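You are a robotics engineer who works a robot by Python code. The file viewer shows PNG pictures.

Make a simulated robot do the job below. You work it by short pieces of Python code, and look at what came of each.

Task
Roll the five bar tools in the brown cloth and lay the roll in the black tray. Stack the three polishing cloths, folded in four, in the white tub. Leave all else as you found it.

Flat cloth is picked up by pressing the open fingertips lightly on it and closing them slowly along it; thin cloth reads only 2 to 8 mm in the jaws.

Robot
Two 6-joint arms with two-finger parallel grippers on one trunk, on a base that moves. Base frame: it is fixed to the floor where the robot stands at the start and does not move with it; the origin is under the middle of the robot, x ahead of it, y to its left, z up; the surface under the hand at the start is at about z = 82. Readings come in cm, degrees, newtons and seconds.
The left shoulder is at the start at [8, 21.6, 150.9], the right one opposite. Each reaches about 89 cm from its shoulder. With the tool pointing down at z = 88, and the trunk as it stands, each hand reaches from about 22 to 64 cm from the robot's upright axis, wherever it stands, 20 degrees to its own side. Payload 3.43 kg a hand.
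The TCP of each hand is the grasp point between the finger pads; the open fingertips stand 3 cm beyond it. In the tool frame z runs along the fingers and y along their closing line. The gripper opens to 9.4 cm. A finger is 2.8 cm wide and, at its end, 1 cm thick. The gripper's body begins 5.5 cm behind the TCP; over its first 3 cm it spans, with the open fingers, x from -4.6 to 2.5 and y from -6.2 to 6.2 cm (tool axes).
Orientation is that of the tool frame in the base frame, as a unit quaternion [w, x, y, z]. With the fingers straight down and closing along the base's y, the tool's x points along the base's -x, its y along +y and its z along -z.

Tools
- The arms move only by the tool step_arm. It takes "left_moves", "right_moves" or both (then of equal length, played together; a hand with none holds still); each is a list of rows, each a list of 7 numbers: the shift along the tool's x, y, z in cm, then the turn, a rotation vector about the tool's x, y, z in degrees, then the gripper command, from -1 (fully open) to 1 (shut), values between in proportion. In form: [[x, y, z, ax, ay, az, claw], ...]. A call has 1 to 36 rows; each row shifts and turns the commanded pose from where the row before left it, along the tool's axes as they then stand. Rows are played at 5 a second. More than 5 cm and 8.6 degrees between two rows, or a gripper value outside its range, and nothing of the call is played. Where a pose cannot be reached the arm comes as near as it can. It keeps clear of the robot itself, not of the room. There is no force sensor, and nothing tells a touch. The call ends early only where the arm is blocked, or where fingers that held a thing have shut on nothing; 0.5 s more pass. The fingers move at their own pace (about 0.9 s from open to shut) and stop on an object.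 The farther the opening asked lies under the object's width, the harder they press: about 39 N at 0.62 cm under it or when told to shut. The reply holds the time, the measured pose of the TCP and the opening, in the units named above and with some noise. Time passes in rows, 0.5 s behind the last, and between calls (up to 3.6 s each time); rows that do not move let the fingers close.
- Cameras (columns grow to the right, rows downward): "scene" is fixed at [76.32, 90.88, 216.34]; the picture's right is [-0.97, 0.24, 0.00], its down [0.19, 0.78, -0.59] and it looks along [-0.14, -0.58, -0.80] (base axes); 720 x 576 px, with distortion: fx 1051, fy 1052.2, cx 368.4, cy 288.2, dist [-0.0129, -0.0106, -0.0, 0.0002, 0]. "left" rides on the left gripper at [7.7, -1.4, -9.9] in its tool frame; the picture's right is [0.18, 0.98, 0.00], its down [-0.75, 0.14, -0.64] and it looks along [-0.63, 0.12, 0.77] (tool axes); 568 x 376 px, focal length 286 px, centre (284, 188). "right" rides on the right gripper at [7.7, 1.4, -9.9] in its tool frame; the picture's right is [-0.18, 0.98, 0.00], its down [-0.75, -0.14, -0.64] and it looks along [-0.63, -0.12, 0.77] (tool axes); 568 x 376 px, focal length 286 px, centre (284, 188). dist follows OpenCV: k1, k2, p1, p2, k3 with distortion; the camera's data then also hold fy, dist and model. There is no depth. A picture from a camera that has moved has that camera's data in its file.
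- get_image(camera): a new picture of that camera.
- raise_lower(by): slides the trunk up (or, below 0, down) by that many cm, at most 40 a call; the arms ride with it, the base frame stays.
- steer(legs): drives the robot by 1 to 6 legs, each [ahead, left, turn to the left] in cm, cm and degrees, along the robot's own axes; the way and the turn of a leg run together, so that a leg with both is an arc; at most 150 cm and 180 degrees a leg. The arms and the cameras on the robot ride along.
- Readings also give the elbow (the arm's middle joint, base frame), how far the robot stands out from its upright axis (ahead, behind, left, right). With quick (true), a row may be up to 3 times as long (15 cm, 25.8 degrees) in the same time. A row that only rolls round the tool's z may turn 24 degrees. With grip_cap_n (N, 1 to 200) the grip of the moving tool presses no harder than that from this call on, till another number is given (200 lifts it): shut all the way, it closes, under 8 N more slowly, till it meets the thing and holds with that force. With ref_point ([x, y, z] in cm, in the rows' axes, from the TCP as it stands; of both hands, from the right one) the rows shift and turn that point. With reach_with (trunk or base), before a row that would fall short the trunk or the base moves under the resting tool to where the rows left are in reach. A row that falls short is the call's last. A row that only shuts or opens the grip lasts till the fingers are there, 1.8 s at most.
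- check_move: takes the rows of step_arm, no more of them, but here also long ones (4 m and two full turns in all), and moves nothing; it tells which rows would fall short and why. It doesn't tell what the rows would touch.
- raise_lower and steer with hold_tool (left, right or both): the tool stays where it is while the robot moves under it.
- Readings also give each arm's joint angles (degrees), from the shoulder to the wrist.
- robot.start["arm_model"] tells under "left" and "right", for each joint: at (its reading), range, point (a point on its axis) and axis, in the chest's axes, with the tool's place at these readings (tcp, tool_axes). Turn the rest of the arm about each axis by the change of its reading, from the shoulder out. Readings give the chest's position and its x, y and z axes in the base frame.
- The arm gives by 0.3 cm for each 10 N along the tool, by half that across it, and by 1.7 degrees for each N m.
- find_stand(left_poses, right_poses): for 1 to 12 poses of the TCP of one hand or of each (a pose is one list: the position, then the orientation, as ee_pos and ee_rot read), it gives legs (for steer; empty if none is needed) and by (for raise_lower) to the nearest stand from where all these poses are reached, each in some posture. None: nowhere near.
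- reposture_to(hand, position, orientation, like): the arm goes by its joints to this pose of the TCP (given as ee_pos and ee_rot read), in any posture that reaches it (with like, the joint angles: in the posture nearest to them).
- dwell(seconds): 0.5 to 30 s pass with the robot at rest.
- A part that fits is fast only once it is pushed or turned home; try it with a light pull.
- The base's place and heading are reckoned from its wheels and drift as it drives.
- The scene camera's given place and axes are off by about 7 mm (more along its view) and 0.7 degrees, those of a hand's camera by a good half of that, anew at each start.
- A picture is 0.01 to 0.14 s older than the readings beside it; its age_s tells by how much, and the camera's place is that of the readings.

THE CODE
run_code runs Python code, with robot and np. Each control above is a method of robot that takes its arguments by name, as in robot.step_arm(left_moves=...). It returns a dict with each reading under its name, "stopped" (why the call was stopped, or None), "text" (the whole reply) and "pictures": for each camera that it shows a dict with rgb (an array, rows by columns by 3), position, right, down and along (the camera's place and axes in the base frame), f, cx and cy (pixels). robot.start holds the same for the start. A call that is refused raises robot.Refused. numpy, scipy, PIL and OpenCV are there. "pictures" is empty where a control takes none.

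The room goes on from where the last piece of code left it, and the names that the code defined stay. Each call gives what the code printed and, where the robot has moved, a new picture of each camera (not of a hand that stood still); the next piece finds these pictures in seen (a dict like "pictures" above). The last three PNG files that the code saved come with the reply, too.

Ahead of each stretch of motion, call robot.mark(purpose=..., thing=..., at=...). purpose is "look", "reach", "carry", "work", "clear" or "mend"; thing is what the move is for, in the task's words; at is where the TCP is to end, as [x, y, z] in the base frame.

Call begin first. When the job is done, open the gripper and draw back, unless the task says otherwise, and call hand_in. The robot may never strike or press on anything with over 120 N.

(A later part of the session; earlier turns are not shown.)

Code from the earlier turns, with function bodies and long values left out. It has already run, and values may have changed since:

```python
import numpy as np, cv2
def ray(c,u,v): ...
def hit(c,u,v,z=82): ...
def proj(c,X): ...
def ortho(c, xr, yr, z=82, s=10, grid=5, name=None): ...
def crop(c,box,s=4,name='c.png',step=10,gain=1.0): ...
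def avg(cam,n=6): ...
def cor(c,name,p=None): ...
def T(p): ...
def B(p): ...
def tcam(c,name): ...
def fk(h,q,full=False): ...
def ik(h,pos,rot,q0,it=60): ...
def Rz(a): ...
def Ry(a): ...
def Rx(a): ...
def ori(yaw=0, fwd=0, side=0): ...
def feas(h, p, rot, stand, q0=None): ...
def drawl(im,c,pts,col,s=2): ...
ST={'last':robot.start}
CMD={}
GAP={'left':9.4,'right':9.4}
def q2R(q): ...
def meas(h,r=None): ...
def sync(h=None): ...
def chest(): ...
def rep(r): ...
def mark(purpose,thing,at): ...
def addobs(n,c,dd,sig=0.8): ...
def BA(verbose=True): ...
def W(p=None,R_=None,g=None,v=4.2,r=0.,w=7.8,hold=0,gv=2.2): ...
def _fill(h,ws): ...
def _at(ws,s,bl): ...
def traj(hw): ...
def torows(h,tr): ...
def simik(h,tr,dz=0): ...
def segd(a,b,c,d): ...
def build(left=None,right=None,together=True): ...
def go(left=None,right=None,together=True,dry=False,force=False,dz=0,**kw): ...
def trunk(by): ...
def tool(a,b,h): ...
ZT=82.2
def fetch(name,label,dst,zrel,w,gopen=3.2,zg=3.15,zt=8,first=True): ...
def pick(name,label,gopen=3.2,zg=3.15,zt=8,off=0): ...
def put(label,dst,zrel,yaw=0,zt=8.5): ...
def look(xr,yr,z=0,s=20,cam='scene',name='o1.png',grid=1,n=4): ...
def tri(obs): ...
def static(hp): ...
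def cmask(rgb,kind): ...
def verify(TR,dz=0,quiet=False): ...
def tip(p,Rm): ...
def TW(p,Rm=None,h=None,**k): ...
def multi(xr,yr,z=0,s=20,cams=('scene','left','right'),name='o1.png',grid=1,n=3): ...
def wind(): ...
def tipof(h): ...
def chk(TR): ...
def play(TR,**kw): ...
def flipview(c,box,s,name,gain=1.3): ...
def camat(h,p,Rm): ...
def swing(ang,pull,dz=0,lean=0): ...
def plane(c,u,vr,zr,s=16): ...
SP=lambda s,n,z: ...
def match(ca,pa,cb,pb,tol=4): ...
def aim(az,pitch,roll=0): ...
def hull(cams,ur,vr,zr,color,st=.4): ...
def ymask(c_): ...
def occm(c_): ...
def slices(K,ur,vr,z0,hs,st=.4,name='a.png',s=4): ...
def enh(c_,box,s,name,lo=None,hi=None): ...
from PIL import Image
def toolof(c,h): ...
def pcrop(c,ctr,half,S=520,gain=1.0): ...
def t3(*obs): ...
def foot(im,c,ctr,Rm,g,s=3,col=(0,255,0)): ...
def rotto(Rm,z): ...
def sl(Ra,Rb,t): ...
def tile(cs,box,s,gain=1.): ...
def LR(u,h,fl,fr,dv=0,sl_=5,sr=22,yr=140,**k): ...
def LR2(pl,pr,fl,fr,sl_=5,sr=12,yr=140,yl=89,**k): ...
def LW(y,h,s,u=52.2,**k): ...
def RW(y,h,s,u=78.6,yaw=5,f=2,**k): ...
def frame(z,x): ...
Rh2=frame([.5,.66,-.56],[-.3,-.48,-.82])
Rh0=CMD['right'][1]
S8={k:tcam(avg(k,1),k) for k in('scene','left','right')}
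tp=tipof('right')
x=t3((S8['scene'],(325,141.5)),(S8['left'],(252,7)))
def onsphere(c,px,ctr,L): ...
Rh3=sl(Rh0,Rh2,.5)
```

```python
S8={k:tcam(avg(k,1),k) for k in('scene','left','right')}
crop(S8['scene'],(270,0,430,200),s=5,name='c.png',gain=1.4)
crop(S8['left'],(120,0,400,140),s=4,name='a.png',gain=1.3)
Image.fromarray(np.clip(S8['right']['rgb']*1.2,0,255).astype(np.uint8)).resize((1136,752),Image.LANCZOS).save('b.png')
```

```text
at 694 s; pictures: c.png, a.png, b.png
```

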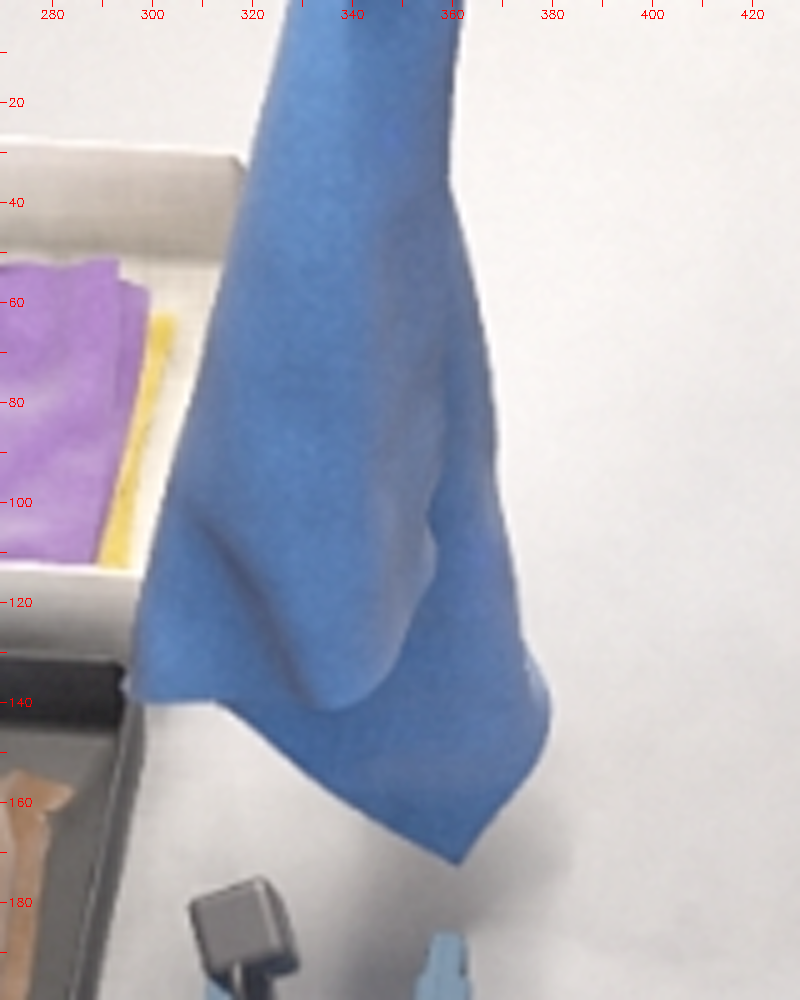

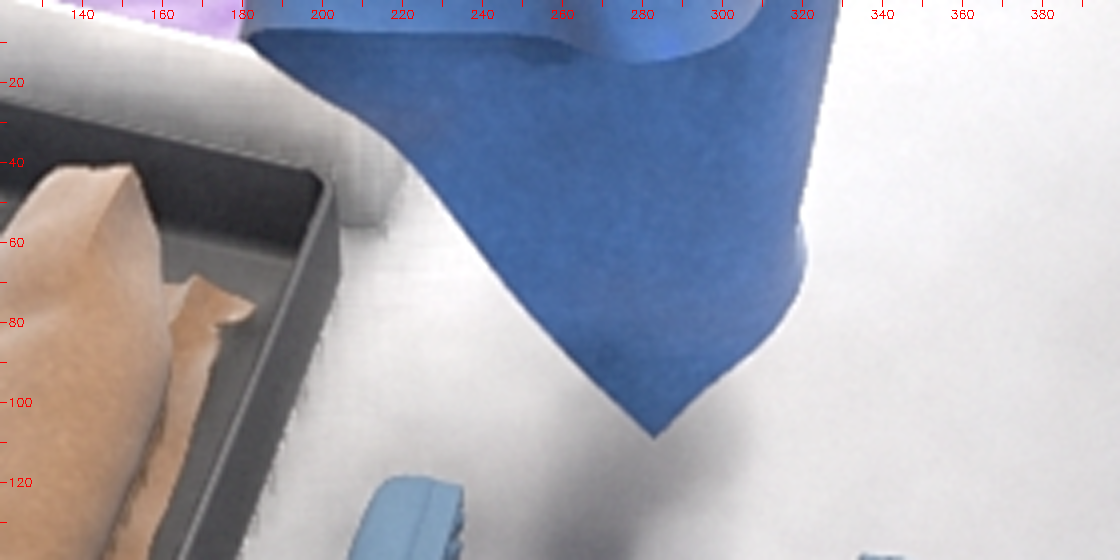

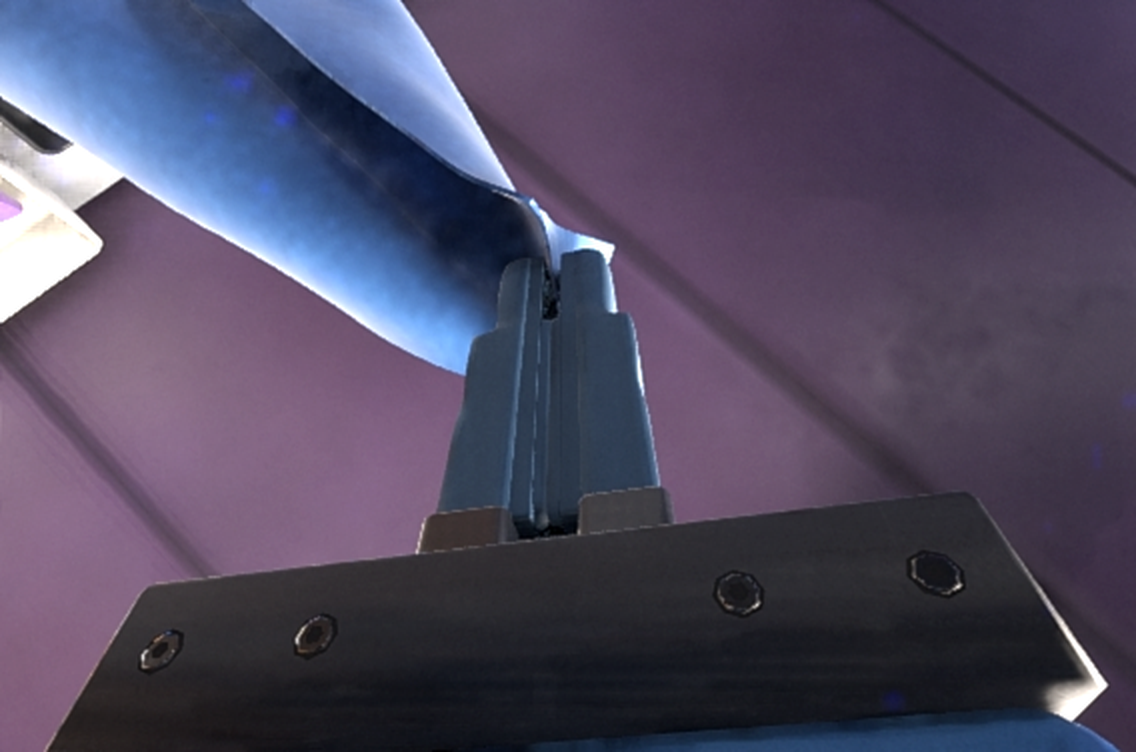

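```python
for daz in(45,60,75):
  for ptip in((56,-12),(54,-10)):
    Rn=Rz(daz)@Rh0
    q,ep,er,pts=feas('right',tip((*ptip,ZT+43),Rn),Rn,(10.7,-3,0,150.8),ST['last']['right_joint angles'])
    print(daz,ptip,Rn[:,2].round(2),np.round(q).astype(int),round(ep,2),round(er,1))
```

```text
45 (56, -12) [-0.03  0.82 -0.57] [  10   14    0  122   72 -115   50] 1.12 7.1
45 (54, -10) [-0.03  0.82 -0.57] [   8   11    0  126   71 -115   53] 0.95 5.9
60 (56, -12) [-0.24  0.79 -0.57] [   9   16    0  115   76 -115   42] 2.37 15.1
60 (54, -10) [-0.24  0.79 -0.57] [   6   14    0  119   76 -115   44] 2.18 13.6
75 (56, -12) [-0.43  0.7  -0.57] [   6   18    0  109   79 -115   34] 3.72 23.7
75 (54, -10) [-0.43  0.7  -0.57] [   4   16    0  113   79 -115   37] 3.52 22.1
at 694 s; pictures: none, as the robot has not moved
```

```python
def hz(az,pit,up=0.2):
    z=np.array([np.cos(np.radians(az))*np.cos(np.radians(pit)),np.sin(np.radians(az))*np.cos(np.radians(pit)),-np.sin(np.radians(pit))])
    return frame(z,[-np.sin(np.radians(az)),np.cos(np.radians(az)),up])
for az in(90,100,110):
  for pit in(15,28):
    for ptip in((56,-8),(54,2),(52,10)):
        Rn=hz(az,pit)
        q,ep,er,pts=feas('right',tip((*ptip,ZT+43),Rn),Rn,(10.7,-3,0,150.8),ST['last']['right_joint angles'])
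        if ep<.3: print(az,pit,ptip,np.round(q).astype(int),round(ep,2),round(er,1))
```

```text
90 15 (56, -8) [   9   10    0  116   83 -106   44] 0.0 0.0
90 15 (54, 2) [ -6   7   0 120  74 -94  48] 0.0 0.0
90 15 (52, 10) [-20   6   0 120  66 -84  52] 0.0 0.0
90 28 (56, -8) [   6   14    0  121   73 -114   50] 0.0 0.0
90 28 (54, 2) [  -9   12    0  124   64 -104   55] 0.0 0.0
90 28 (52, 10) [-22  12   0 123  55 -96  59] 0.01 0.0
100 15 (56, -8) [   8   15    0  108   87 -113   41] 0.01 0.0
100 15 (54, 2) [  -6   12    0  113   80 -102   44] 0.0 0.0
100 15 (52, 10) [-18  12   0 113  73 -92  47] 0.0 0.0
100 28 (54, 2) [  -9   16    0  117   70 -110   50] 0.0 0.0
100 28 (52, 10) [ -21   17    0  117   62 -102   53] 0.0 0.0
110 15 (54, 2) [  -7   18    0  105   84 -109   40] 0.0 0.0
110 15 (52, 10) [ -18   17    0  105   78 -100   42] 0.01 0.0
110 28 (54, 2) [  -9   21    0  110   74 -115   44] 0.05 0.4
110 28 (52, 10) [ -20   21    0  109   68 -107   47] 0.0 0.0
at 694 s; pictures: none, as the robot has not moved
```

```python
Rh4=hz(108,22,.2); Rl=aim(-105,20,180)
kw=dict(right=[TW((54,1,ZT+43),Rh4,v=1.6,w=6)],left=[TW((60,19,ZT+19),Rl,g=5)])
mark('work','blue polishing cloth',kw['right'][0]['p'])
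TR=go(**kw,dry=True); chk(TR)
r=go(**kw)
```

```text
left rows 11 ik miss 1.05cm 1.1deg @10 max dq 11 j6 min -115 j4 min 28 elbow zmin 115 body low 15.2 qend [25, 38, 0, 28, 53, -115, 51]
right rows 11 ik miss 0.01cm 0.0deg @10 max dq 4 j6 min -112 j4 min 109 elbow zmin 115 body low 39.8 qend [-7, 19, 0, 109, 78, -112, 44]
arm-arm clearance 24.4 @10
left hand would fall short: row 9, 10, 11 (row 9: joint 5 at its end (1 is at the shoulder); short by 1.5 cm and 2.0 degrees; no clear posture reaches the last pose from here; it does with the base 0.0 cm ahead and 20.0 to the left; it does with the tool turned by [-3.0, -4.0, 14.0] degrees about the base axes; with reach_with the robot looks for a place from which the rows are in reach)
left rows 11 ik miss 1.05cm 1.1deg @10 max dq 11 j6 min -115 j4 min 28 elbow zmin 115 body low 15.2 qend [25, 38, 0, 28, 53, -115, 51]
Traceback (most recent call last):
  File "code279", line 6, in <module>
    r=go(**kw)
  File "code12", line 112, in go
    if not ok and not force: raise Exception('plan not ok')
                             ^^^^^^^^^^^^^^^^^^^^^^^^^^^^^^
Exception: plan not ok
at 694 s; pictures: scene
```

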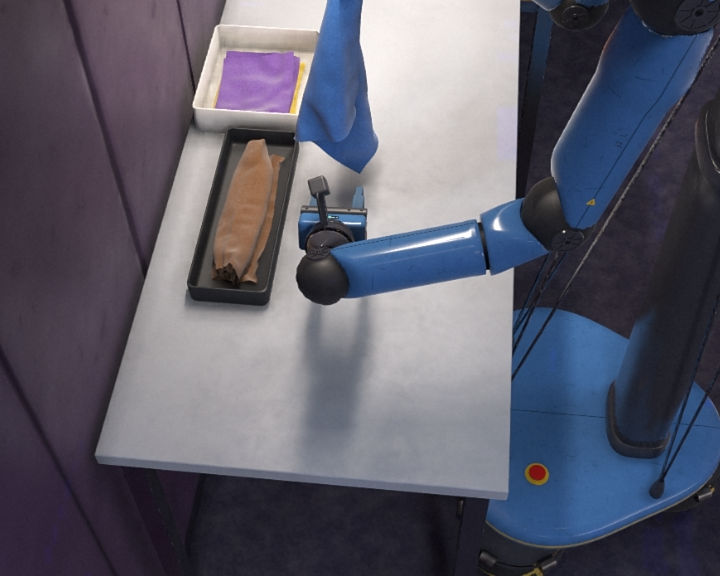

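```python
for az in(-105,-115):
  for pt in((58,4,15),(60,7,15)):
    Rn=aim(az,27,180); q,ep,er,pts=feas('left',tip((pt[0],pt[1],ZT+pt[2]),Rn),Rn,(10.7,-3,0,150.8),ST['last']['left_joint angles']); print(az,pt,np.round(q).astype(int),round(ep,2),round(er,1))
Rl=aim(-92,18,180)
kw=dict(right=[TW((53.5,0,ZT+43),Rh4,v=1.6,w=6)],left=[TW((57,17.5,ZT+19),Rl,g=5)])
TR=go(**kw,dry=True); chk(TR)
r=go(**kw)
```

```text
-105 (58, 4, 15) [   7   18    0   61   58 -104   70] 0.0 0.0
-105 (60, 7, 15) [  11   23    0   54   57 -105   66] 0.0 0.0
-115 (58, 4, 15) [   5   25    0   50   54 -109   62] 0.0 0.0
-115 (60, 7, 15) [   8   31    0   40   52 -108   56] 0.0 0.0
left rows 11 ik miss 0.14cm 0.5deg @10 max dq 2 j6 min -115 j4 min 65 elbow zmin 115 body low 15.2 qend [29, 16, 0, 65, 65, -115, 71]
right rows 11 ik miss 0.01cm 0.0deg @10 max dq 4 j6 min -113 j4 min 110 elbow zmin 115 body low 39.8 qend [-6, 18, 0, 110, 79, -113, 44]
arm-arm clearance 26.9 @1
every row is in reach
t=700.2 stopped=None chest=150.7
 left [ 57.29  20.21 102.05] z[-0.03 -0.95 -0.31] gap 4.89 err [ 0.19 -0.14 -0.08] 0.3deg q[29, 16, 0, 65, 65, -115, 71]
 right [ 54.3   -2.67 126.21] z[-0.28  0.88 -0.38] gap 0.23 err [-0.06 -0.03 -0.11] 0.4deg q[-6, 18, 0, 110, 79, -113, 44]
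at 700 s; pictures: scene, right, left
```

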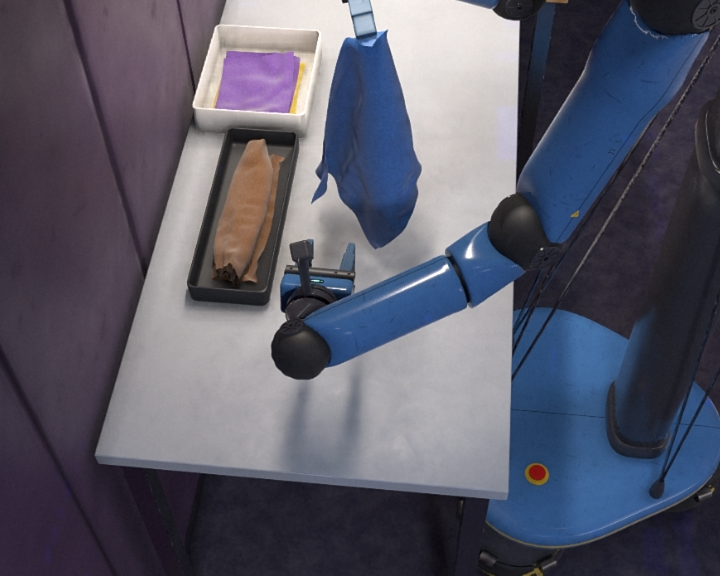

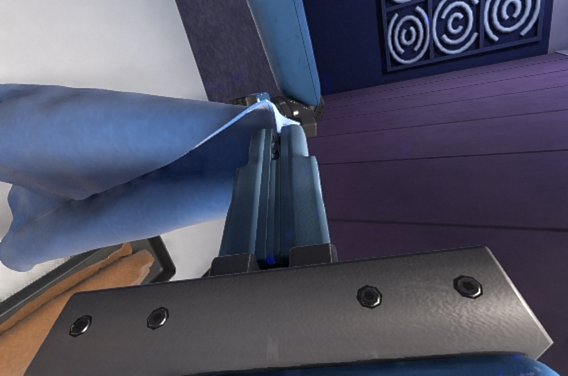

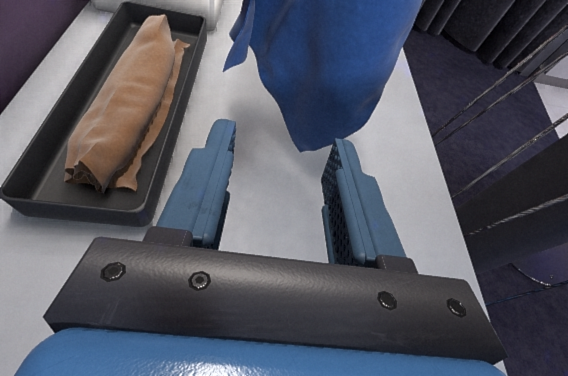

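```python
S9={k:tcam(avg(k,1),k) for k in('scene','left','right')}
crop(S9['scene'],(290,110,440,260),s=6,name='c.png',gain=1.4)
crop(S9['left'],(190,0,430,170),s=5,name='a.png',gain=1.4)
```

```text
at 705 s; pictures: c.png, a.png
```

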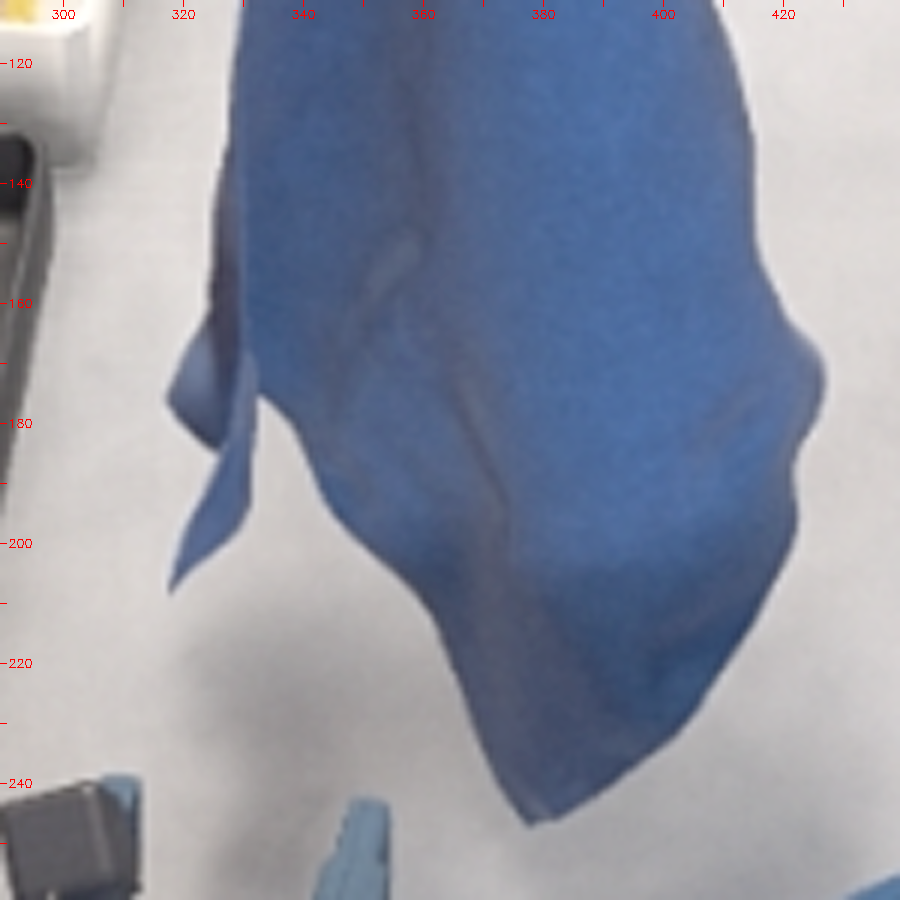

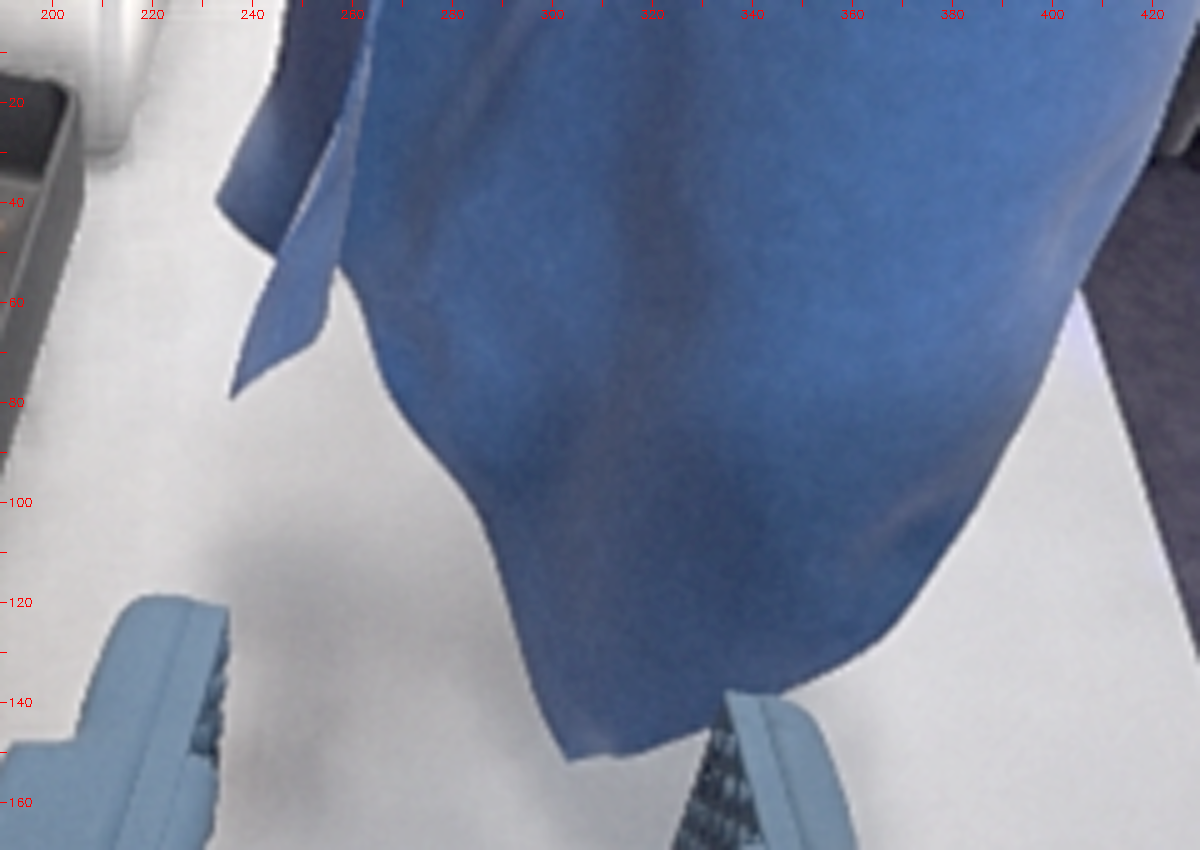

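```python
tp=tipof('right'); a,b=S9['scene'],S9['left']
cn=t3((a,(317.5,208.5)),(b,(235.5,79.5))); print(np.linalg.norm(cn-tp))
e1=t3((a,(330,197)),(b,(253.5,67)))
e2=t3((a,(317,176)),(b,(233,40)))
e3=t3((a,(378,247)),(b,(303,152)))
a_=(tp-cn)/np.linalg.norm(tp-cn); b_=(e1-cn)/np.linalg.norm(e1-cn); print(a_.round(2),b_.round(2),np.linalg.norm(e1-cn))
```

```text
[60.94  4.83 13.08] [[0.1, 0.0], [-0.2, -0.1]]
31.20310519800495
[59.46  1.63 12.37] [[-0.1, -0.1], [0.2, 0.1]]
[62.12 -3.16 11.83] [[0.2, 0.0], [-0.3, -0.1]]
[51.9   2.75  1.98] [[-0.0, 1.0], [0.1, -1.3]]
[-0.24 -0.15  0.96] [-0.41 -0.89 -0.2 ] 3.5950752056760673
at 705 s; pictures: none, as the robot has not moved
```

```python
Rl=aim(-111,24,180)
gp=cn+2.3*b_+1.0*a_
pre=gp-5.5*np.array([-.38,-.9,-.2])
mark('reach','blue polishing cloth',tip(gp,Rl))
r=go(left=[TW(pre,Rl,g=4.2,v=2.5)])
c=tcam(avg('left',1),'left'); crop(c,(140,0,440,220),s=3,name='a.png',gain=1.3); print(proj(c,cn))
```

```text
t=707.0 stopped=None chest=150.7
 left [62.91 10.09 98.13] z[-0.33 -0.85 -0.41] gap 4.34 err [ 0.08 -0.05  0.02] 0.3deg q[10, 38, 0, 24, 53, -103, 51]
 right [ 54.37  -2.68 126.17] z[-0.28  0.88 -0.38] gap 0.23 err [ 0.01 -0.04 -0.15] 0.4deg q[-6, 18, 0, 111, 79, -113, 44]
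[279.21 127.93]
at 707 s; pictures: scene, left, a.png
```

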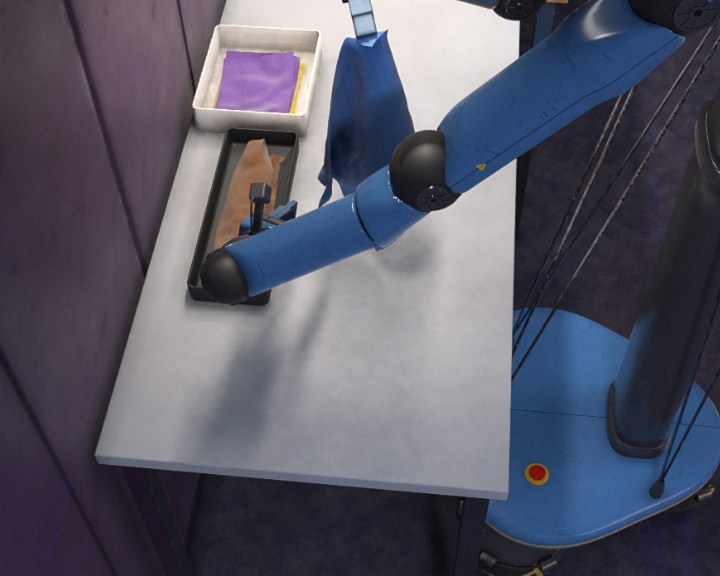

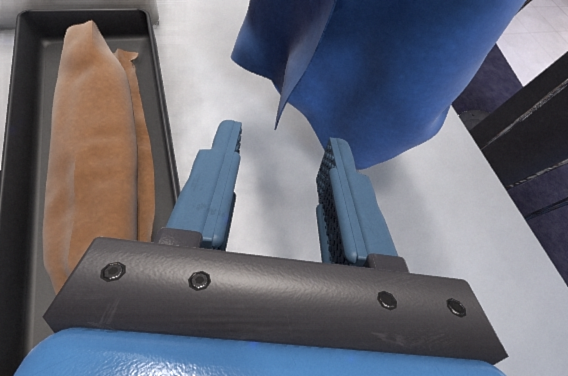

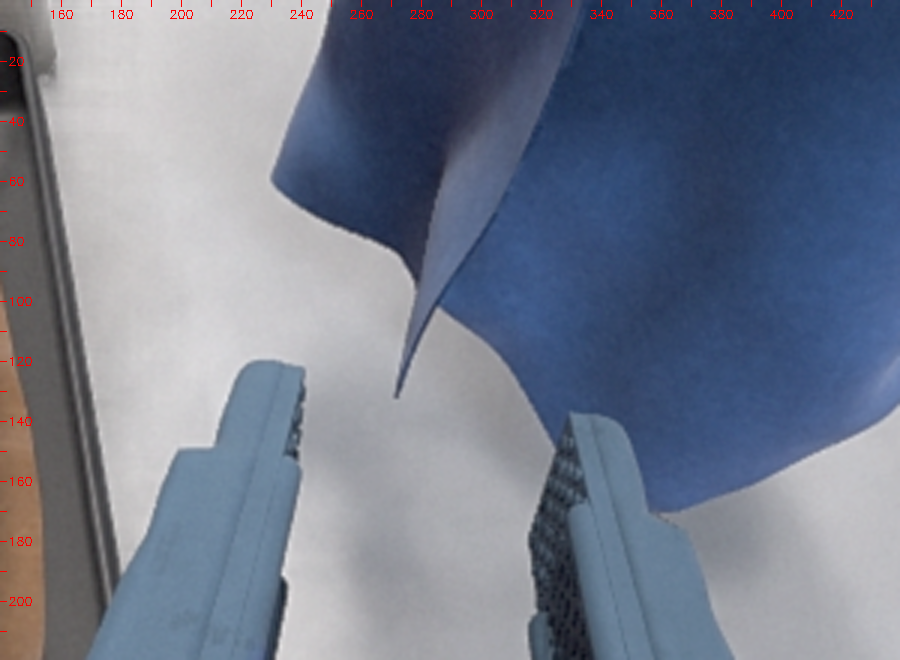

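```python
gp2=gp+np.array([.25,.0,0])
r=go(left=[TW(gp2,Rl,g=3.6,v=1.8),TW(gp2,Rl,g=0,gv=1.6,hold=2)])
c=tcam(avg('left',2),'left'); crop(c,(140,0,440,220),s=3,name='a.png',gain=1.3)
print(np.linalg.norm(tipof('left')-tipof('right')))
```

```text
t=711.9 stopped=None chest=150.7
 left [60.95  5.17 97.07] z[-0.33 -0.85 -0.41] gap 0.18 err [-0.04 -0.02  0.06] 0.4deg q[5, 30, 0, 37, 57, -102, 58]
 right [ 54.31  -2.66 126.2 ] z[-0.28  0.88 -0.38] gap 0.23 err [-0.05 -0.02 -0.12] 0.5deg q[-6, 18, 0, 111, 79, -113, 44]
30.23799437405082
at 712 s; pictures: scene, left, a.png
```

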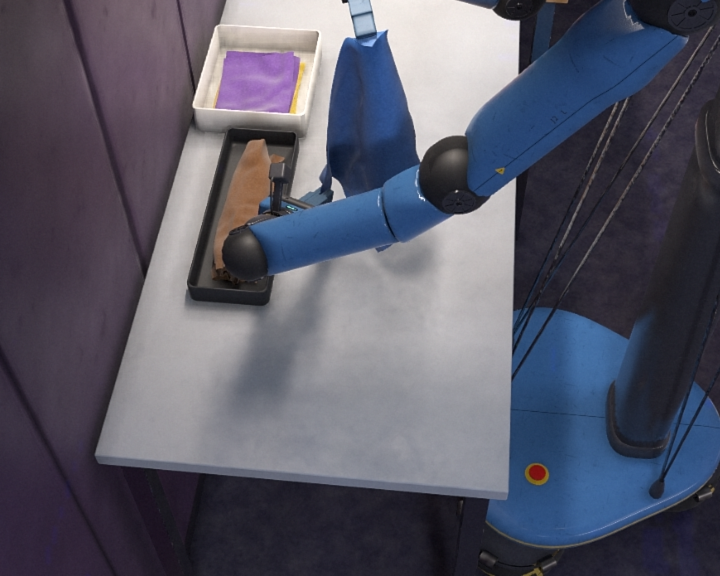

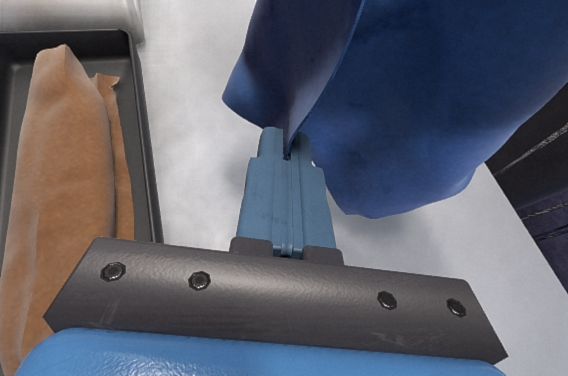

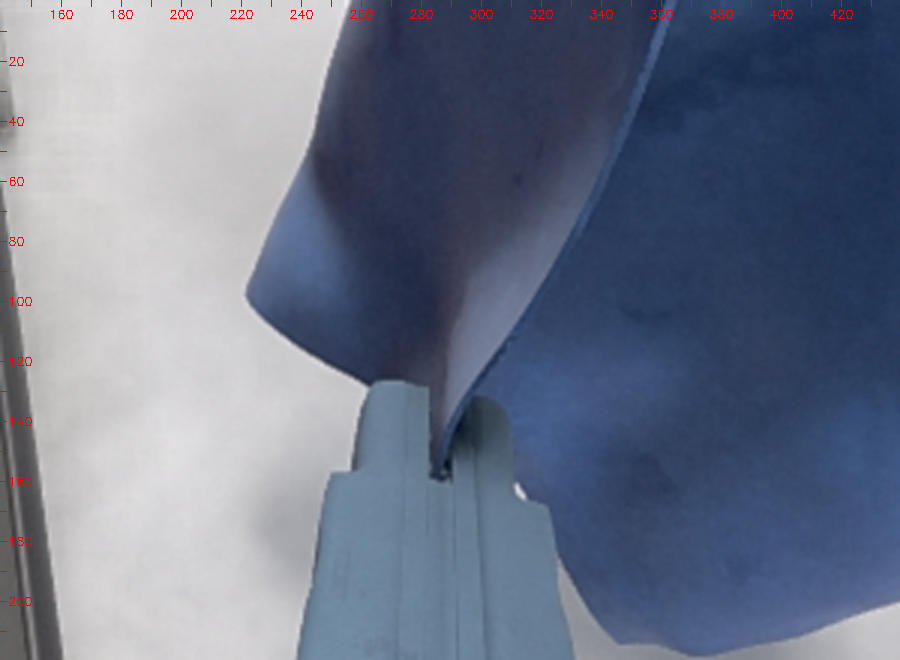

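```python
import inspect
print(CMD,GAP)
for cam in ['scene','left','right']:
    c=avg(cam,2)
    from PIL import Image
    Image.fromarray(np.clip(c['rgb'],0,255).astype('uint8')).save(f'{cam}.png')
print(tipof('left'),tipof('right'))
```

```text
{'left': (array([60.99,  5.18, 97.01]), array([[-0.15, -0.93, -0.33],
       [-0.38,  0.36, -0.85],
       [ 0.91,  0.  , -0.41]])), 'right': (array([ 54.36,  -2.65, 126.32]), array([[-0.96,  0.06, -0.29],
       [-0.24,  0.41,  0.88],
       [ 0.17,  0.91, -0.37]]))} {'left': 0, 'right': np.float64(0.0)}
[60.    2.63 95.79] [ 53.5  -0.  125.2]
at 712 s; pictures: scene.png, left.png, right.png
```

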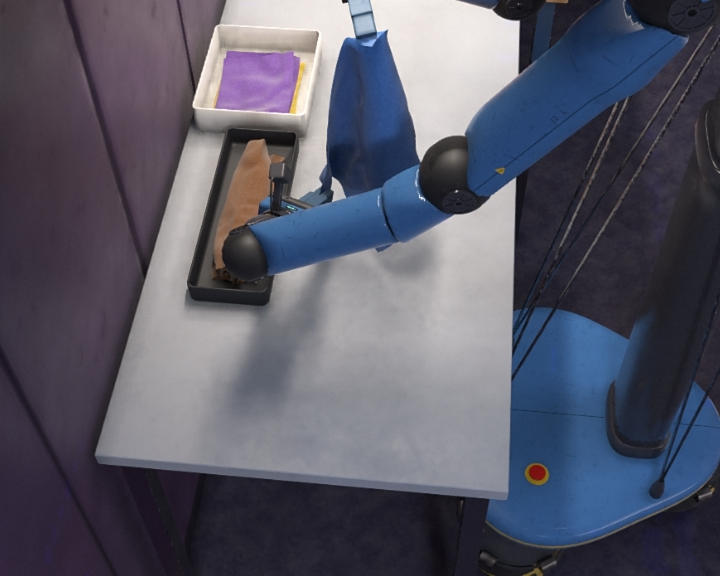

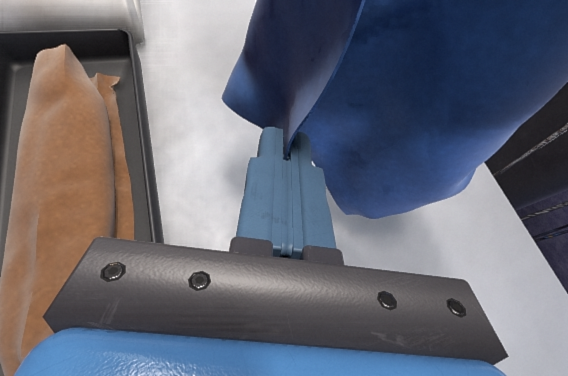

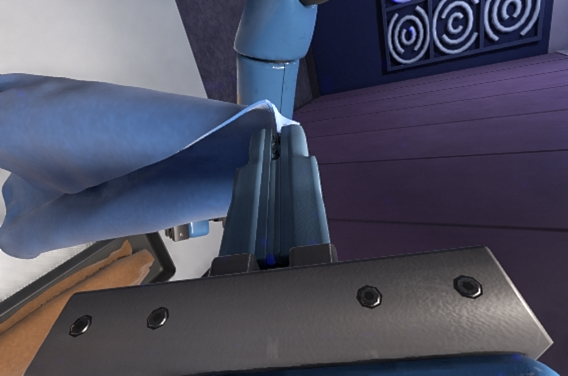

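```python
pl0,pr0=tipof('left'),tipof('right'); Rl0=CMD['left'][1]; Rr0=CMD['right'][1]
def level(yr,vc=-8,hE=28,uE=62.5,D=29.6,fr=26,sr=20):
    m0=(pl0+pr0)/2; m1=np.array([uE,vc,ZT+hE]); d0=(pr0-pl0); L0=np.linalg.norm(d0); d0/=L0; d1=np.array([0,-1.,0])
    om=np.arccos(d0@d1); Ls=[];Rs=[]
    for t in(.2,.4,.6,.8,1):
        d=(np.sin((1-t)*om)*d0+np.sin(t*om)*d1)/np.sin(om); m=m0+(m1-m0)*t+[0,0,2.5*np.sin(np.pi*t)]
        L=L0+(D-L0)*min(1,t*3)
        Ls.append(TW(m-d*L/2,sl(Rl0,ori(89,26,3),t),r=4 if t<1 else 0,v=3.2,w=6.5)); Rs.append(TW(m+d*L/2,sl(Rr0,ori(yr,fr,sr),t),r=4 if t<1 else 0,v=3.2,w=6.5))
    return Ls,Rs
def sfold(yr,yr2,vc=-8,D=29.6):
    out=[]
    for (u,h,fl,fr,sr,y) in[(63,25,26,26,20,yr),(55.5,22,18,16,17,yr),(49.5,17.3,12,7,14,yr),(40.5,8.8,4,-3,12,yr),(41.5,9,0,-5,12,yr),(49,7.6,-5,-8,10,(yr+yr2)/2),(54,4,-12,-10,8,yr2),(60.5,1.3,-15,-10,5,yr2)]:
        out.append(LR2((u,vc+D/2,h),(u,vc-D/2,h),fl,fr,sl_=3,sr=sr,yr=y,r=3))
    return [o[0] for o in out],[o[1] for o in out]
for yr in(60,90,110):
    print('---',yr)
    Ls,Rs=level(yr); TR=go(Ls,Rs,dry=True)
    a,b=sfold(yr,50); TR=go(Ls+a,Rs+b,dry=True)
```

```text
--- 60
left rows 15 ik miss 0.01cm 0.0deg @1 max dq 13 j6 min -103 j4 min 46 elbow zmin 115 body low 13.8 qend [-21, 7, 0, 120, -12, -103, 104]
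right rows 15 ik miss 2.70cm 15.4deg @6 max dq 9 j6 min -115 j4 min 111 elbow zmin 115 body low 32.4 qend [9, 4, 0, 121, 22, -100, -56]
arm-arm clearance 16.2 @14
left rows 29 ik miss 0.02cm 0.0deg @27 max dq 17 j6 min -103 j4 min 38 elbow zmin 114 body low 7.8 qend [-15, 30, 0, 38, 1, -84, 104]
right rows 29 ik miss 2.70cm 15.4deg @6 max dq 13 j6 min -115 j4 min 55 elbow zmin 114 body low 8.3 qend [0, 21, 0, 55, 5, -85, -52]
arm-arm clearance 13.8 @28
--- 90
left rows 19 ik miss 0.01cm 0.0deg @1 max dq 11 j6 min -103 j4 min 44 elbow zmin 115 body low 13.6 qend [-21, 7, 0, 120, -12, -103, 104]
right rows 19 ik miss 3.39cm 19.0deg @8 max dq 9 j6 min -115 j4 min 110 elbow zmin 115 body low 31.8 qend [9, 4, 0, 121, 22, -100, -86]
arm-arm clearance 17.7 @18
left rows 34 ik miss 0.02cm 0.0deg @33 max dq 18 j6 min -103 j4 min 38 elbow zmin 114 body low 7.8 qend [-15, 30, 0, 38, 1, -84, 104]
right rows 34 ik miss 3.39cm 19.0deg @8 max dq 13 j6 min -115 j4 min 55 elbow zmin 114 body low 8.3 qend [0, 21, 0, 55, 5, -85, -52]
arm-arm clearance 13.8 @33
--- 110
left rows 21 ik miss 0.01cm 0.0deg @1 max dq 10 j6 min -103 j4 min 43 elbow zmin 115 body low 13.5 qend [-21, 7, 0, 120, -12, -103, 104]
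right rows 21 ik miss 3.90cm 21.6deg @9 max dq 9 j6 min -115 j4 min 110 elbow zmin 115 body low 31.6 qend [9, 4, 0, 121, 22, -100, -106]
arm-arm clearance 17.6 @20
left rows 39 ik miss 0.02cm 0.0deg @37 max dq 17 j6 min -103 j4 min 38 elbow zmin 114 body low 7.8 qend [-15, 30, 0, 38, 1, -84, 104]
right rows 39 ik miss 3.90cm 21.6deg @9 max dq 13 j6 min -115 j4 min 55 elbow zmin 114 body low 8.3 qend [0, 21, 0, 55, 5, -85, -52]
arm-arm clearance 13.8 @38
at 712 s; pictures: none, as the robot has not moved
```

```python
def level(yr,vc=-8,hE=28,uE=62.5,D=29.6,fr=26,sr=20,extra=20,du=0,lift=2.0,pw=1.0):
    m0=(pl0+pr0)/2; m1=np.array([uE,vc,ZT+hE]); d0=(pr0-pl0); L0=np.linalg.norm(d0); d0/=L0; d1=np.array([0,-1.,0])
    om=np.arccos(d0@d1); Ls=[];Rs=[]
    for t in(.2,.4,.6,.8,1):
        d=(np.sin((1-t)*om)*d0+np.sin(t*om)*d1)/np.sin(om); m=m0+(m1-m0)*t+np.array([du,0,lift])*np.sin(np.pi*t)
        L=L0+(D-L0)*min(1,t*3)
        Rr=Ry(-extra*np.sin(np.pi*t))@sl(Rr0,ori(yr,fr,sr),t**pw)
        Ls.append(TW(m-d*L/2,sl(Rl0,ori(89,26,3),t),r=4 if t<1 else 0,v=3.2,w=7)); Rs.append(TW(m+d*L/2,Rr,r=4 if t<1 else 0,v=3.2,w=7))
    return Ls,Rs
for ex,pw in((10,1.3),(18,1),(18,1.4),(25,1.2)):
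    print('---',ex,pw)
    Ls,Rs=level(80,extra=ex,pw=pw); TR=go(Ls,Rs,dry=True)
```

```text
--- 10 1.3
left rows 16 ik miss 0.01cm 0.0deg @1 max dq 13 j6 min -103 j4 min 46 elbow zmin 115 body low 13.8 qend [-21, 7, 0, 120, -12, -103, 104]
right rows 16 ik miss 2.32cm 13.4deg @6 max dq 9 j6 min -115 j4 min 111 elbow zmin 115 body low 32.0 qend [9, 4, 0, 121, 22, -100, -76]
arm-arm clearance 17.1 @15
--- 18 1
left rows 17 ik miss 0.00cm 0.0deg @1 max dq 9 j6 min -103 j4 min 43 elbow zmin 115 body low 13.4 qend [-21, 7, 0, 120, -12, -103, 104]
right rows 17 ik miss 1.75cm 10.2deg @7 max dq 9 j6 min -115 j4 min 111 elbow zmin 115 body low 32.0 qend [9, 4, 0, 121, 22, -100, -76]
arm-arm clearance 17.1 @16
--- 18 1.4
left rows 17 ik miss 0.01cm 0.0deg @1 max dq 11 j6 min -103 j4 min 45 elbow zmin 115 body low 13.6 qend [-21, 7, 0, 120, -12, -103, 104]
right rows 17 ik miss 1.75cm 10.1deg @7 max dq 8 j6 min -115 j4 min 111 elbow zmin 115 body low 32.0 qend [9, 4, 0, 121, 22, -100, -76]
arm-arm clearance 17.1 @16
--- 25 1.2
left rows 17 ik miss 0.01cm 0.0deg @1 max dq 9 j6 min -103 j4 min 43 elbow zmin 115 body low 13.4 qend [-21, 7, 0, 120, -12, -103, 104]
right rows 17 ik miss 1.26cm 7.6deg @6 max dq 9 j6 min -115 j4 min 111 elbow zmin 115 body low 32.0 qend [9, 4, 0, 121, 22, -100, -76]
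arm-arm clearance 17.1 @16
at 712 s; pictures: none, as the robot has not moved
```

```python
def level(yr,vc=-8,hE=28,uE=62.5,D=29.6,fr=26,sr=20,extra=20,az=0,du=0,lift=1.0,pw=1.0):
    m0=(pl0+pr0)/2; m1=np.array([uE,vc,ZT+hE]); d0=(pr0-pl0); L0=np.linalg.norm(d0); d0/=L0; d1=np.array([0,-1.,0])
    om=np.arccos(d0@d1); Ls=[];Rs=[]
    for t in(.2,.4,.6,.8,1):
        d=(np.sin((1-t)*om)*d0+np.sin(t*om)*d1)/np.sin(om); m=m0+(m1-m0)*t+np.array([du,0,lift])*np.sin(np.pi*t)
        L=L0+(D-L0)*min(1,t*3)
        Rr=Ry(-extra*np.sin(np.pi*t))@Rz(-az*np.sin(np.pi*t**.8))@sl(Rr0,ori(yr,fr,sr),t**pw)
        Ls.append(TW(m-d*L/2,sl(Rl0,ori(89,26,3),t),r=4 if t<1 else 0,v=3.2,w=7)); Rs.append(TW(m+d*L/2,Rr,r=4 if t<1 else 0,v=3.2,w=7))
    return Ls,Rs
for ex,az,du in((10,25,0),(15,20,2),(10,35,2),(0,35,3)):
    print('---',ex,az,du)
    Ls,Rs=level(80,extra=ex,az=az,du=du); TR=go(Ls,Rs,dry=True)
    print([np.round(w['R'][:,2],2).tolist() for w in Rs])
```

```text
--- 10 25 0
left rows 18 ik miss 0.01cm 0.0deg @1 max dq 9 j6 min -103 j4 min 43 elbow zmin 115 body low 13.4 qend [-21, 7, 0, 120, -12, -103, 104]
right rows 18 ik miss 0.46cm 2.4deg @8 max dq 9 j6 min -115 j4 min 113 elbow zmin 115 body low 32.0 qend [9, 4, 0, 121, 22, -100, -76]
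arm-arm clearance 17.1 @17
[[0.07, 0.81, -0.58], [0.26, 0.65, -0.72], [0.34, 0.47, -0.81], [0.39, 0.34, -0.86], [0.44, 0.31, -0.84]]
--- 15 20 2
left rows 18 ik miss 0.00cm 0.0deg @1 max dq 8 j6 min -103 j4 min 42 elbow zmin 115 body low 13.4 qend [-21, 7, 0, 120, -12, -103, 104]
right rows 18 ik miss 0.19cm 1.1deg @6 max dq 9 j6 min -115 j4 min 112 elbow zmin 115 body low 32.0 qend [9, 4, 0, 121, 22, -100, -76]
arm-arm clearance 17.1 @17
[[0.05, 0.81, -0.58], [0.26, 0.65, -0.71], [0.38, 0.48, -0.79], [0.42, 0.35, -0.84], [0.44, 0.31, -0.84]]
--- 10 35 2
left rows 20 ik miss 0.00cm 0.0deg @1 max dq 8 j6 min -103 j4 min 41 elbow zmin 115 body low 13.3 qend [-21, 7, 0, 120, -12, -103, 104]
right rows 20 ik miss 0.02cm 0.0deg @0 max dq 8 j6 min -113 j4 min 113 elbow zmin 115 body low 32.0 qend [9, 4, 0, 121, 22, -100, -76]
arm-arm clearance 17.1 @18
[[0.18, 0.8, -0.57], [0.37, 0.61, -0.7], [0.41, 0.43, -0.8], [0.42, 0.31, -0.85], [0.44, 0.31, -0.84]]
--- 0 35 3
left rows 20 ik miss 0.00cm 0.0deg @1 max dq 8 j6 min -103 j4 min 42 elbow zmin 115 body low 13.4 qend [-21, 7, 0, 120, -12, -103, 104]
right rows 20 ik miss 0.90cm 4.5deg @9 max dq 8 j6 min -115 j4 min 113 elbow zmin 115 body low 32.0 qend [9, 4, 0, 121, 22, -100, -76]
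arm-arm clearance 17.1 @18
[[0.12, 0.8, -0.58], [0.25, 0.61, -0.75], [0.27, 0.43, -0.86], [0.33, 0.31, -0.89], [0.44, 0.31, -0.84]]
at 712 s; pictures: none, as the robot has not moved
```

```python
Ls,Rs=level(80,extra=13,az=29,du=2)
mark('work','blue polishing cloth',Ls[-1]['p'])
go(Ls,Rs)
```

```text
t=716.2 stopped=None chest=150.7
 left [ 61.21   6.67 112.94] z[ 0.44  0.04 -0.9 ] gap 0.18 err [0.03 0.01 0.05] 0.5deg q[-20, 7, 0, 120, -12, -103, 104]
 right [ 61.02 -23.84 112.69] z[ 0.45  0.3  -0.84] gap 0.23 err [-0.16 -0.12 -0.04] 0.5deg q[9, 3, 0, 122, 22, -100, -76]
at 716 s; pictures: scene, right, left
```

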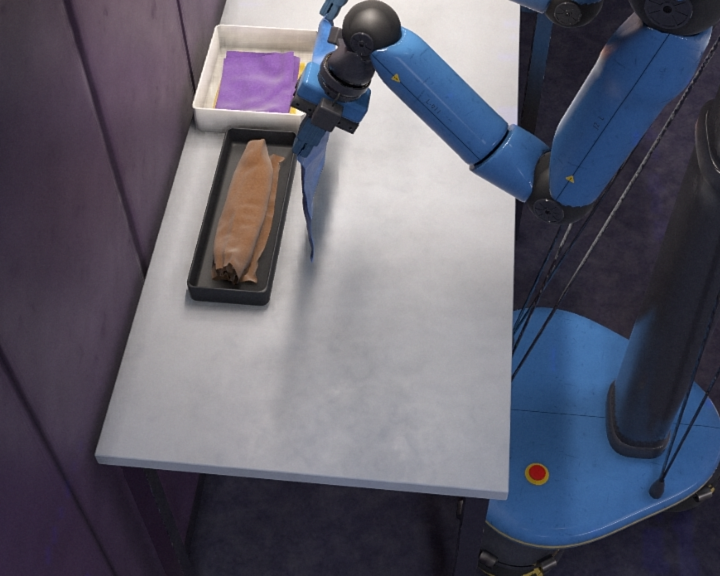

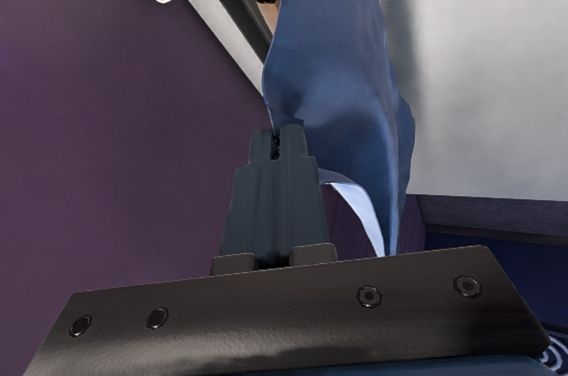

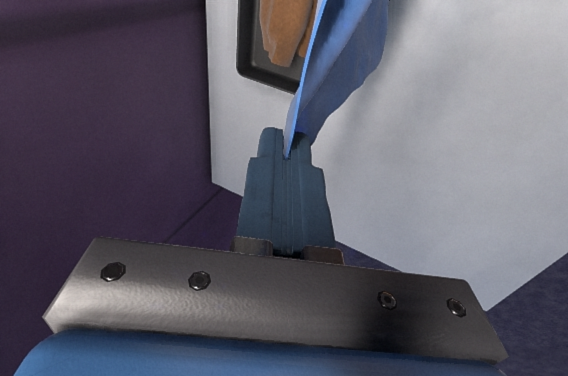

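```python
C={k:tcam(avg(k,3),k) for k in('scene','left','right')}
crop(C['scene'],(220,80,520,380),s=3,name='a.png')
crop(C['left'],(0,0,568,376),s=2,name='b.png'); crop(C['right'],(0,0,568,376),s=2,name='c.png')
```

```text
at 718 s; pictures: a.png, b.png, c.png
```

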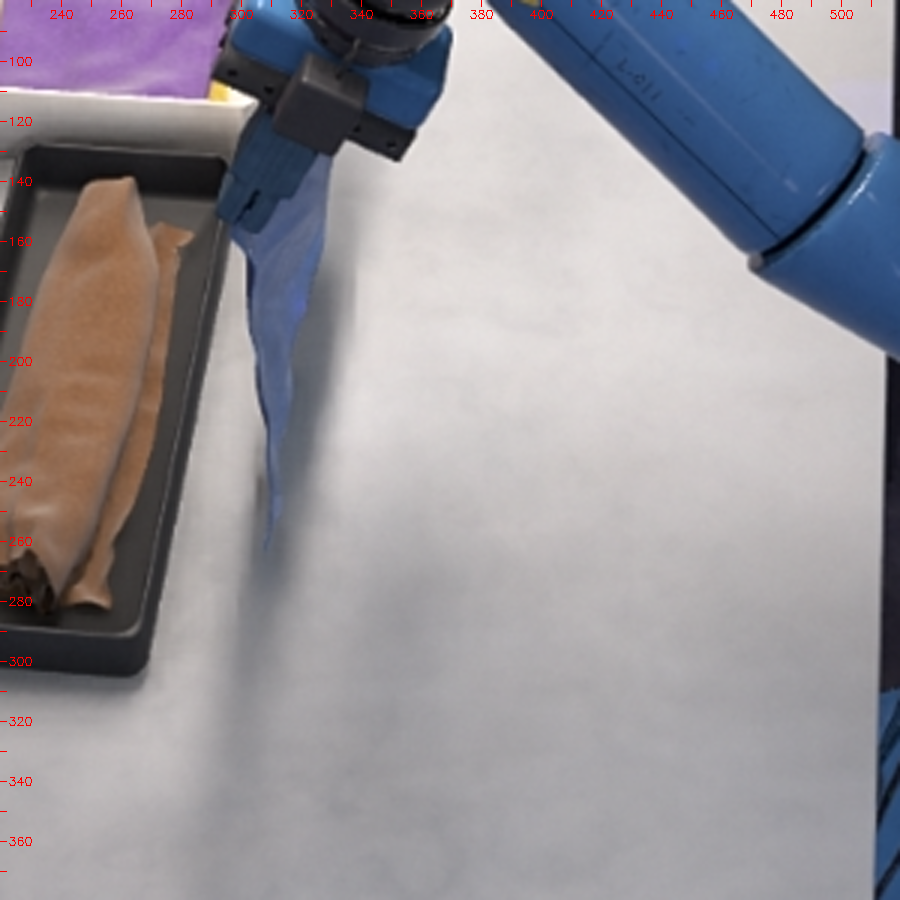

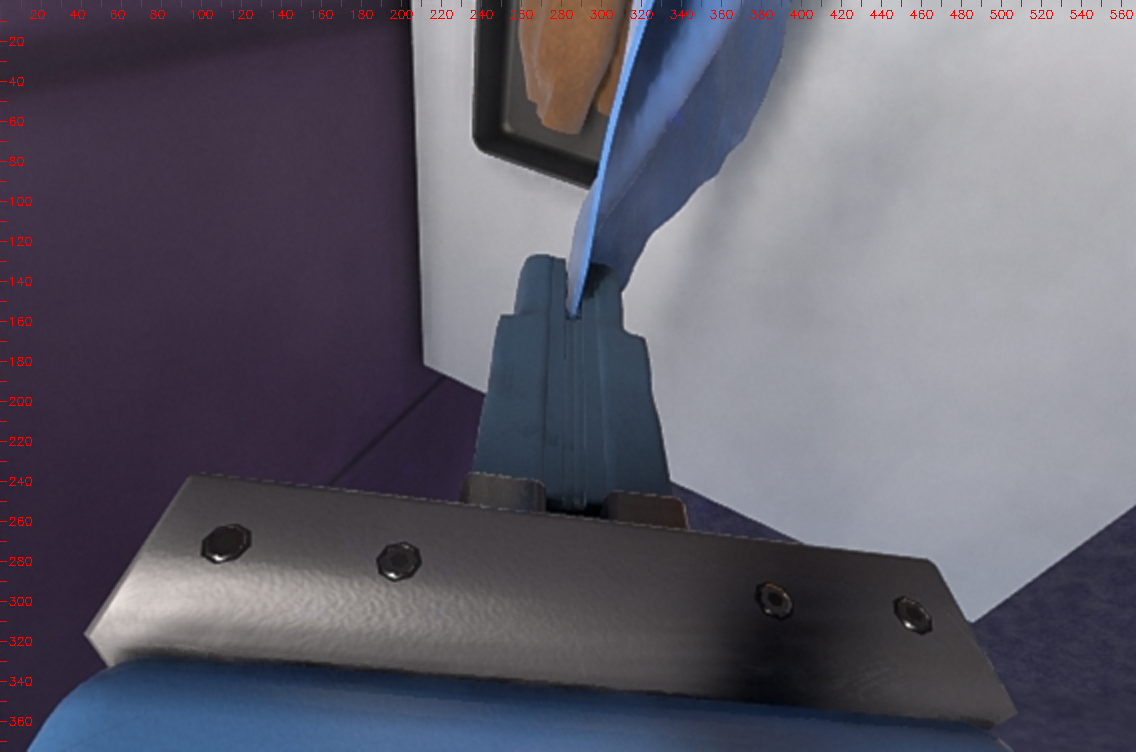

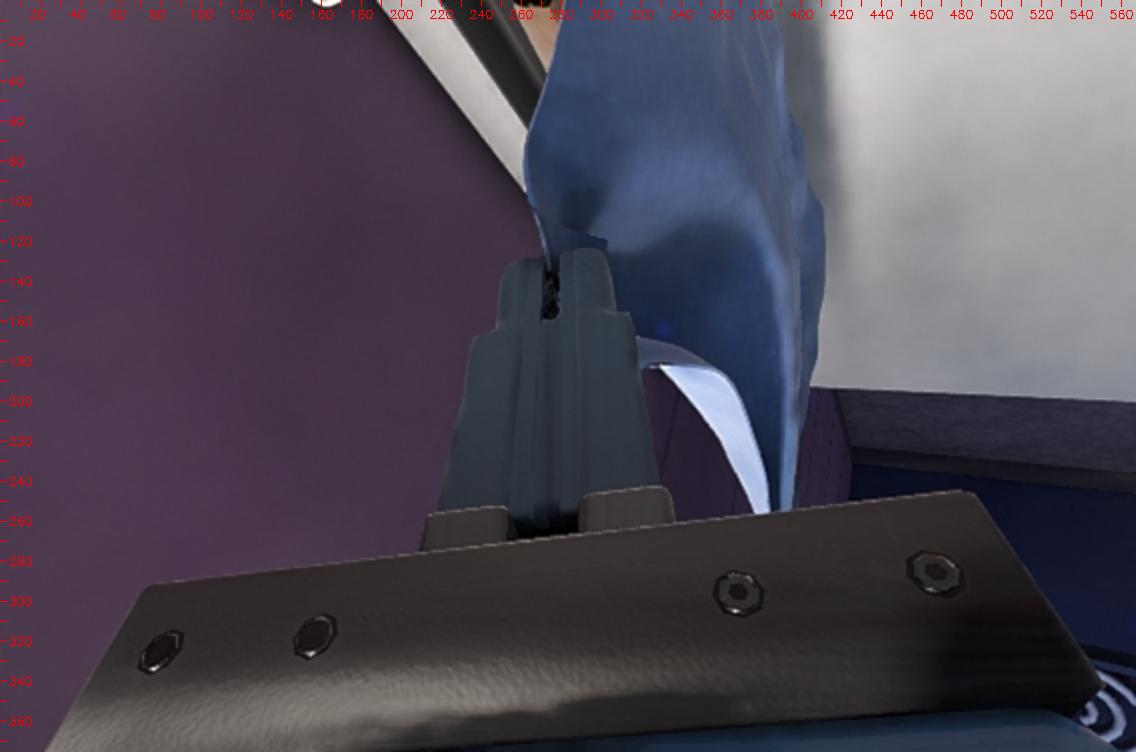

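```python
for h in (0,2,3,4,6): print(h, hit(C['scene'],(309,262.5),ZT+h))
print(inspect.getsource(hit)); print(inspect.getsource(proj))
print(proj(C['scene'],tipof('left')),proj(C['scene'],tipof('right')))
crop(C['scene'],(280,0,400,120),s=7,name='a.png')
```

```text
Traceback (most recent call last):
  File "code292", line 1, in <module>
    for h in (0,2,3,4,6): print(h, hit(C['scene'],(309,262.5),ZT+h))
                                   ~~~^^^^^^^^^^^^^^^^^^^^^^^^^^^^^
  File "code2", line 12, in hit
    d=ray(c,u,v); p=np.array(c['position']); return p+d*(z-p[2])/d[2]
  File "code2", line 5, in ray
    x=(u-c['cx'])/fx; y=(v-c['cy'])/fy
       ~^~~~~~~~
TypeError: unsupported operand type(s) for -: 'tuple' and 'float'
at 718 s; pictures: none, as the robot has not moved
```

```python
for h in (0,2,3,4,6): print(h, hit(C['scene'],309,262.5,ZT+h))
print(proj(C['scene'],tipof('left')),proj(C['scene'],tipof('right')))
crop(C['scene'],(280,0,400,120),s=7,name='a.png')
```

```text
0 [63.05  5.16 82.2 ]
2 [62.71  6.74 84.2 ]
3 [62.54  7.54 85.2 ]
4 [62.37  8.33 86.2 ]
6 [62.03  9.91 88.2 ]
[299.07 148.02] [325.3   15.71]
at 718 s; pictures: a.png
```

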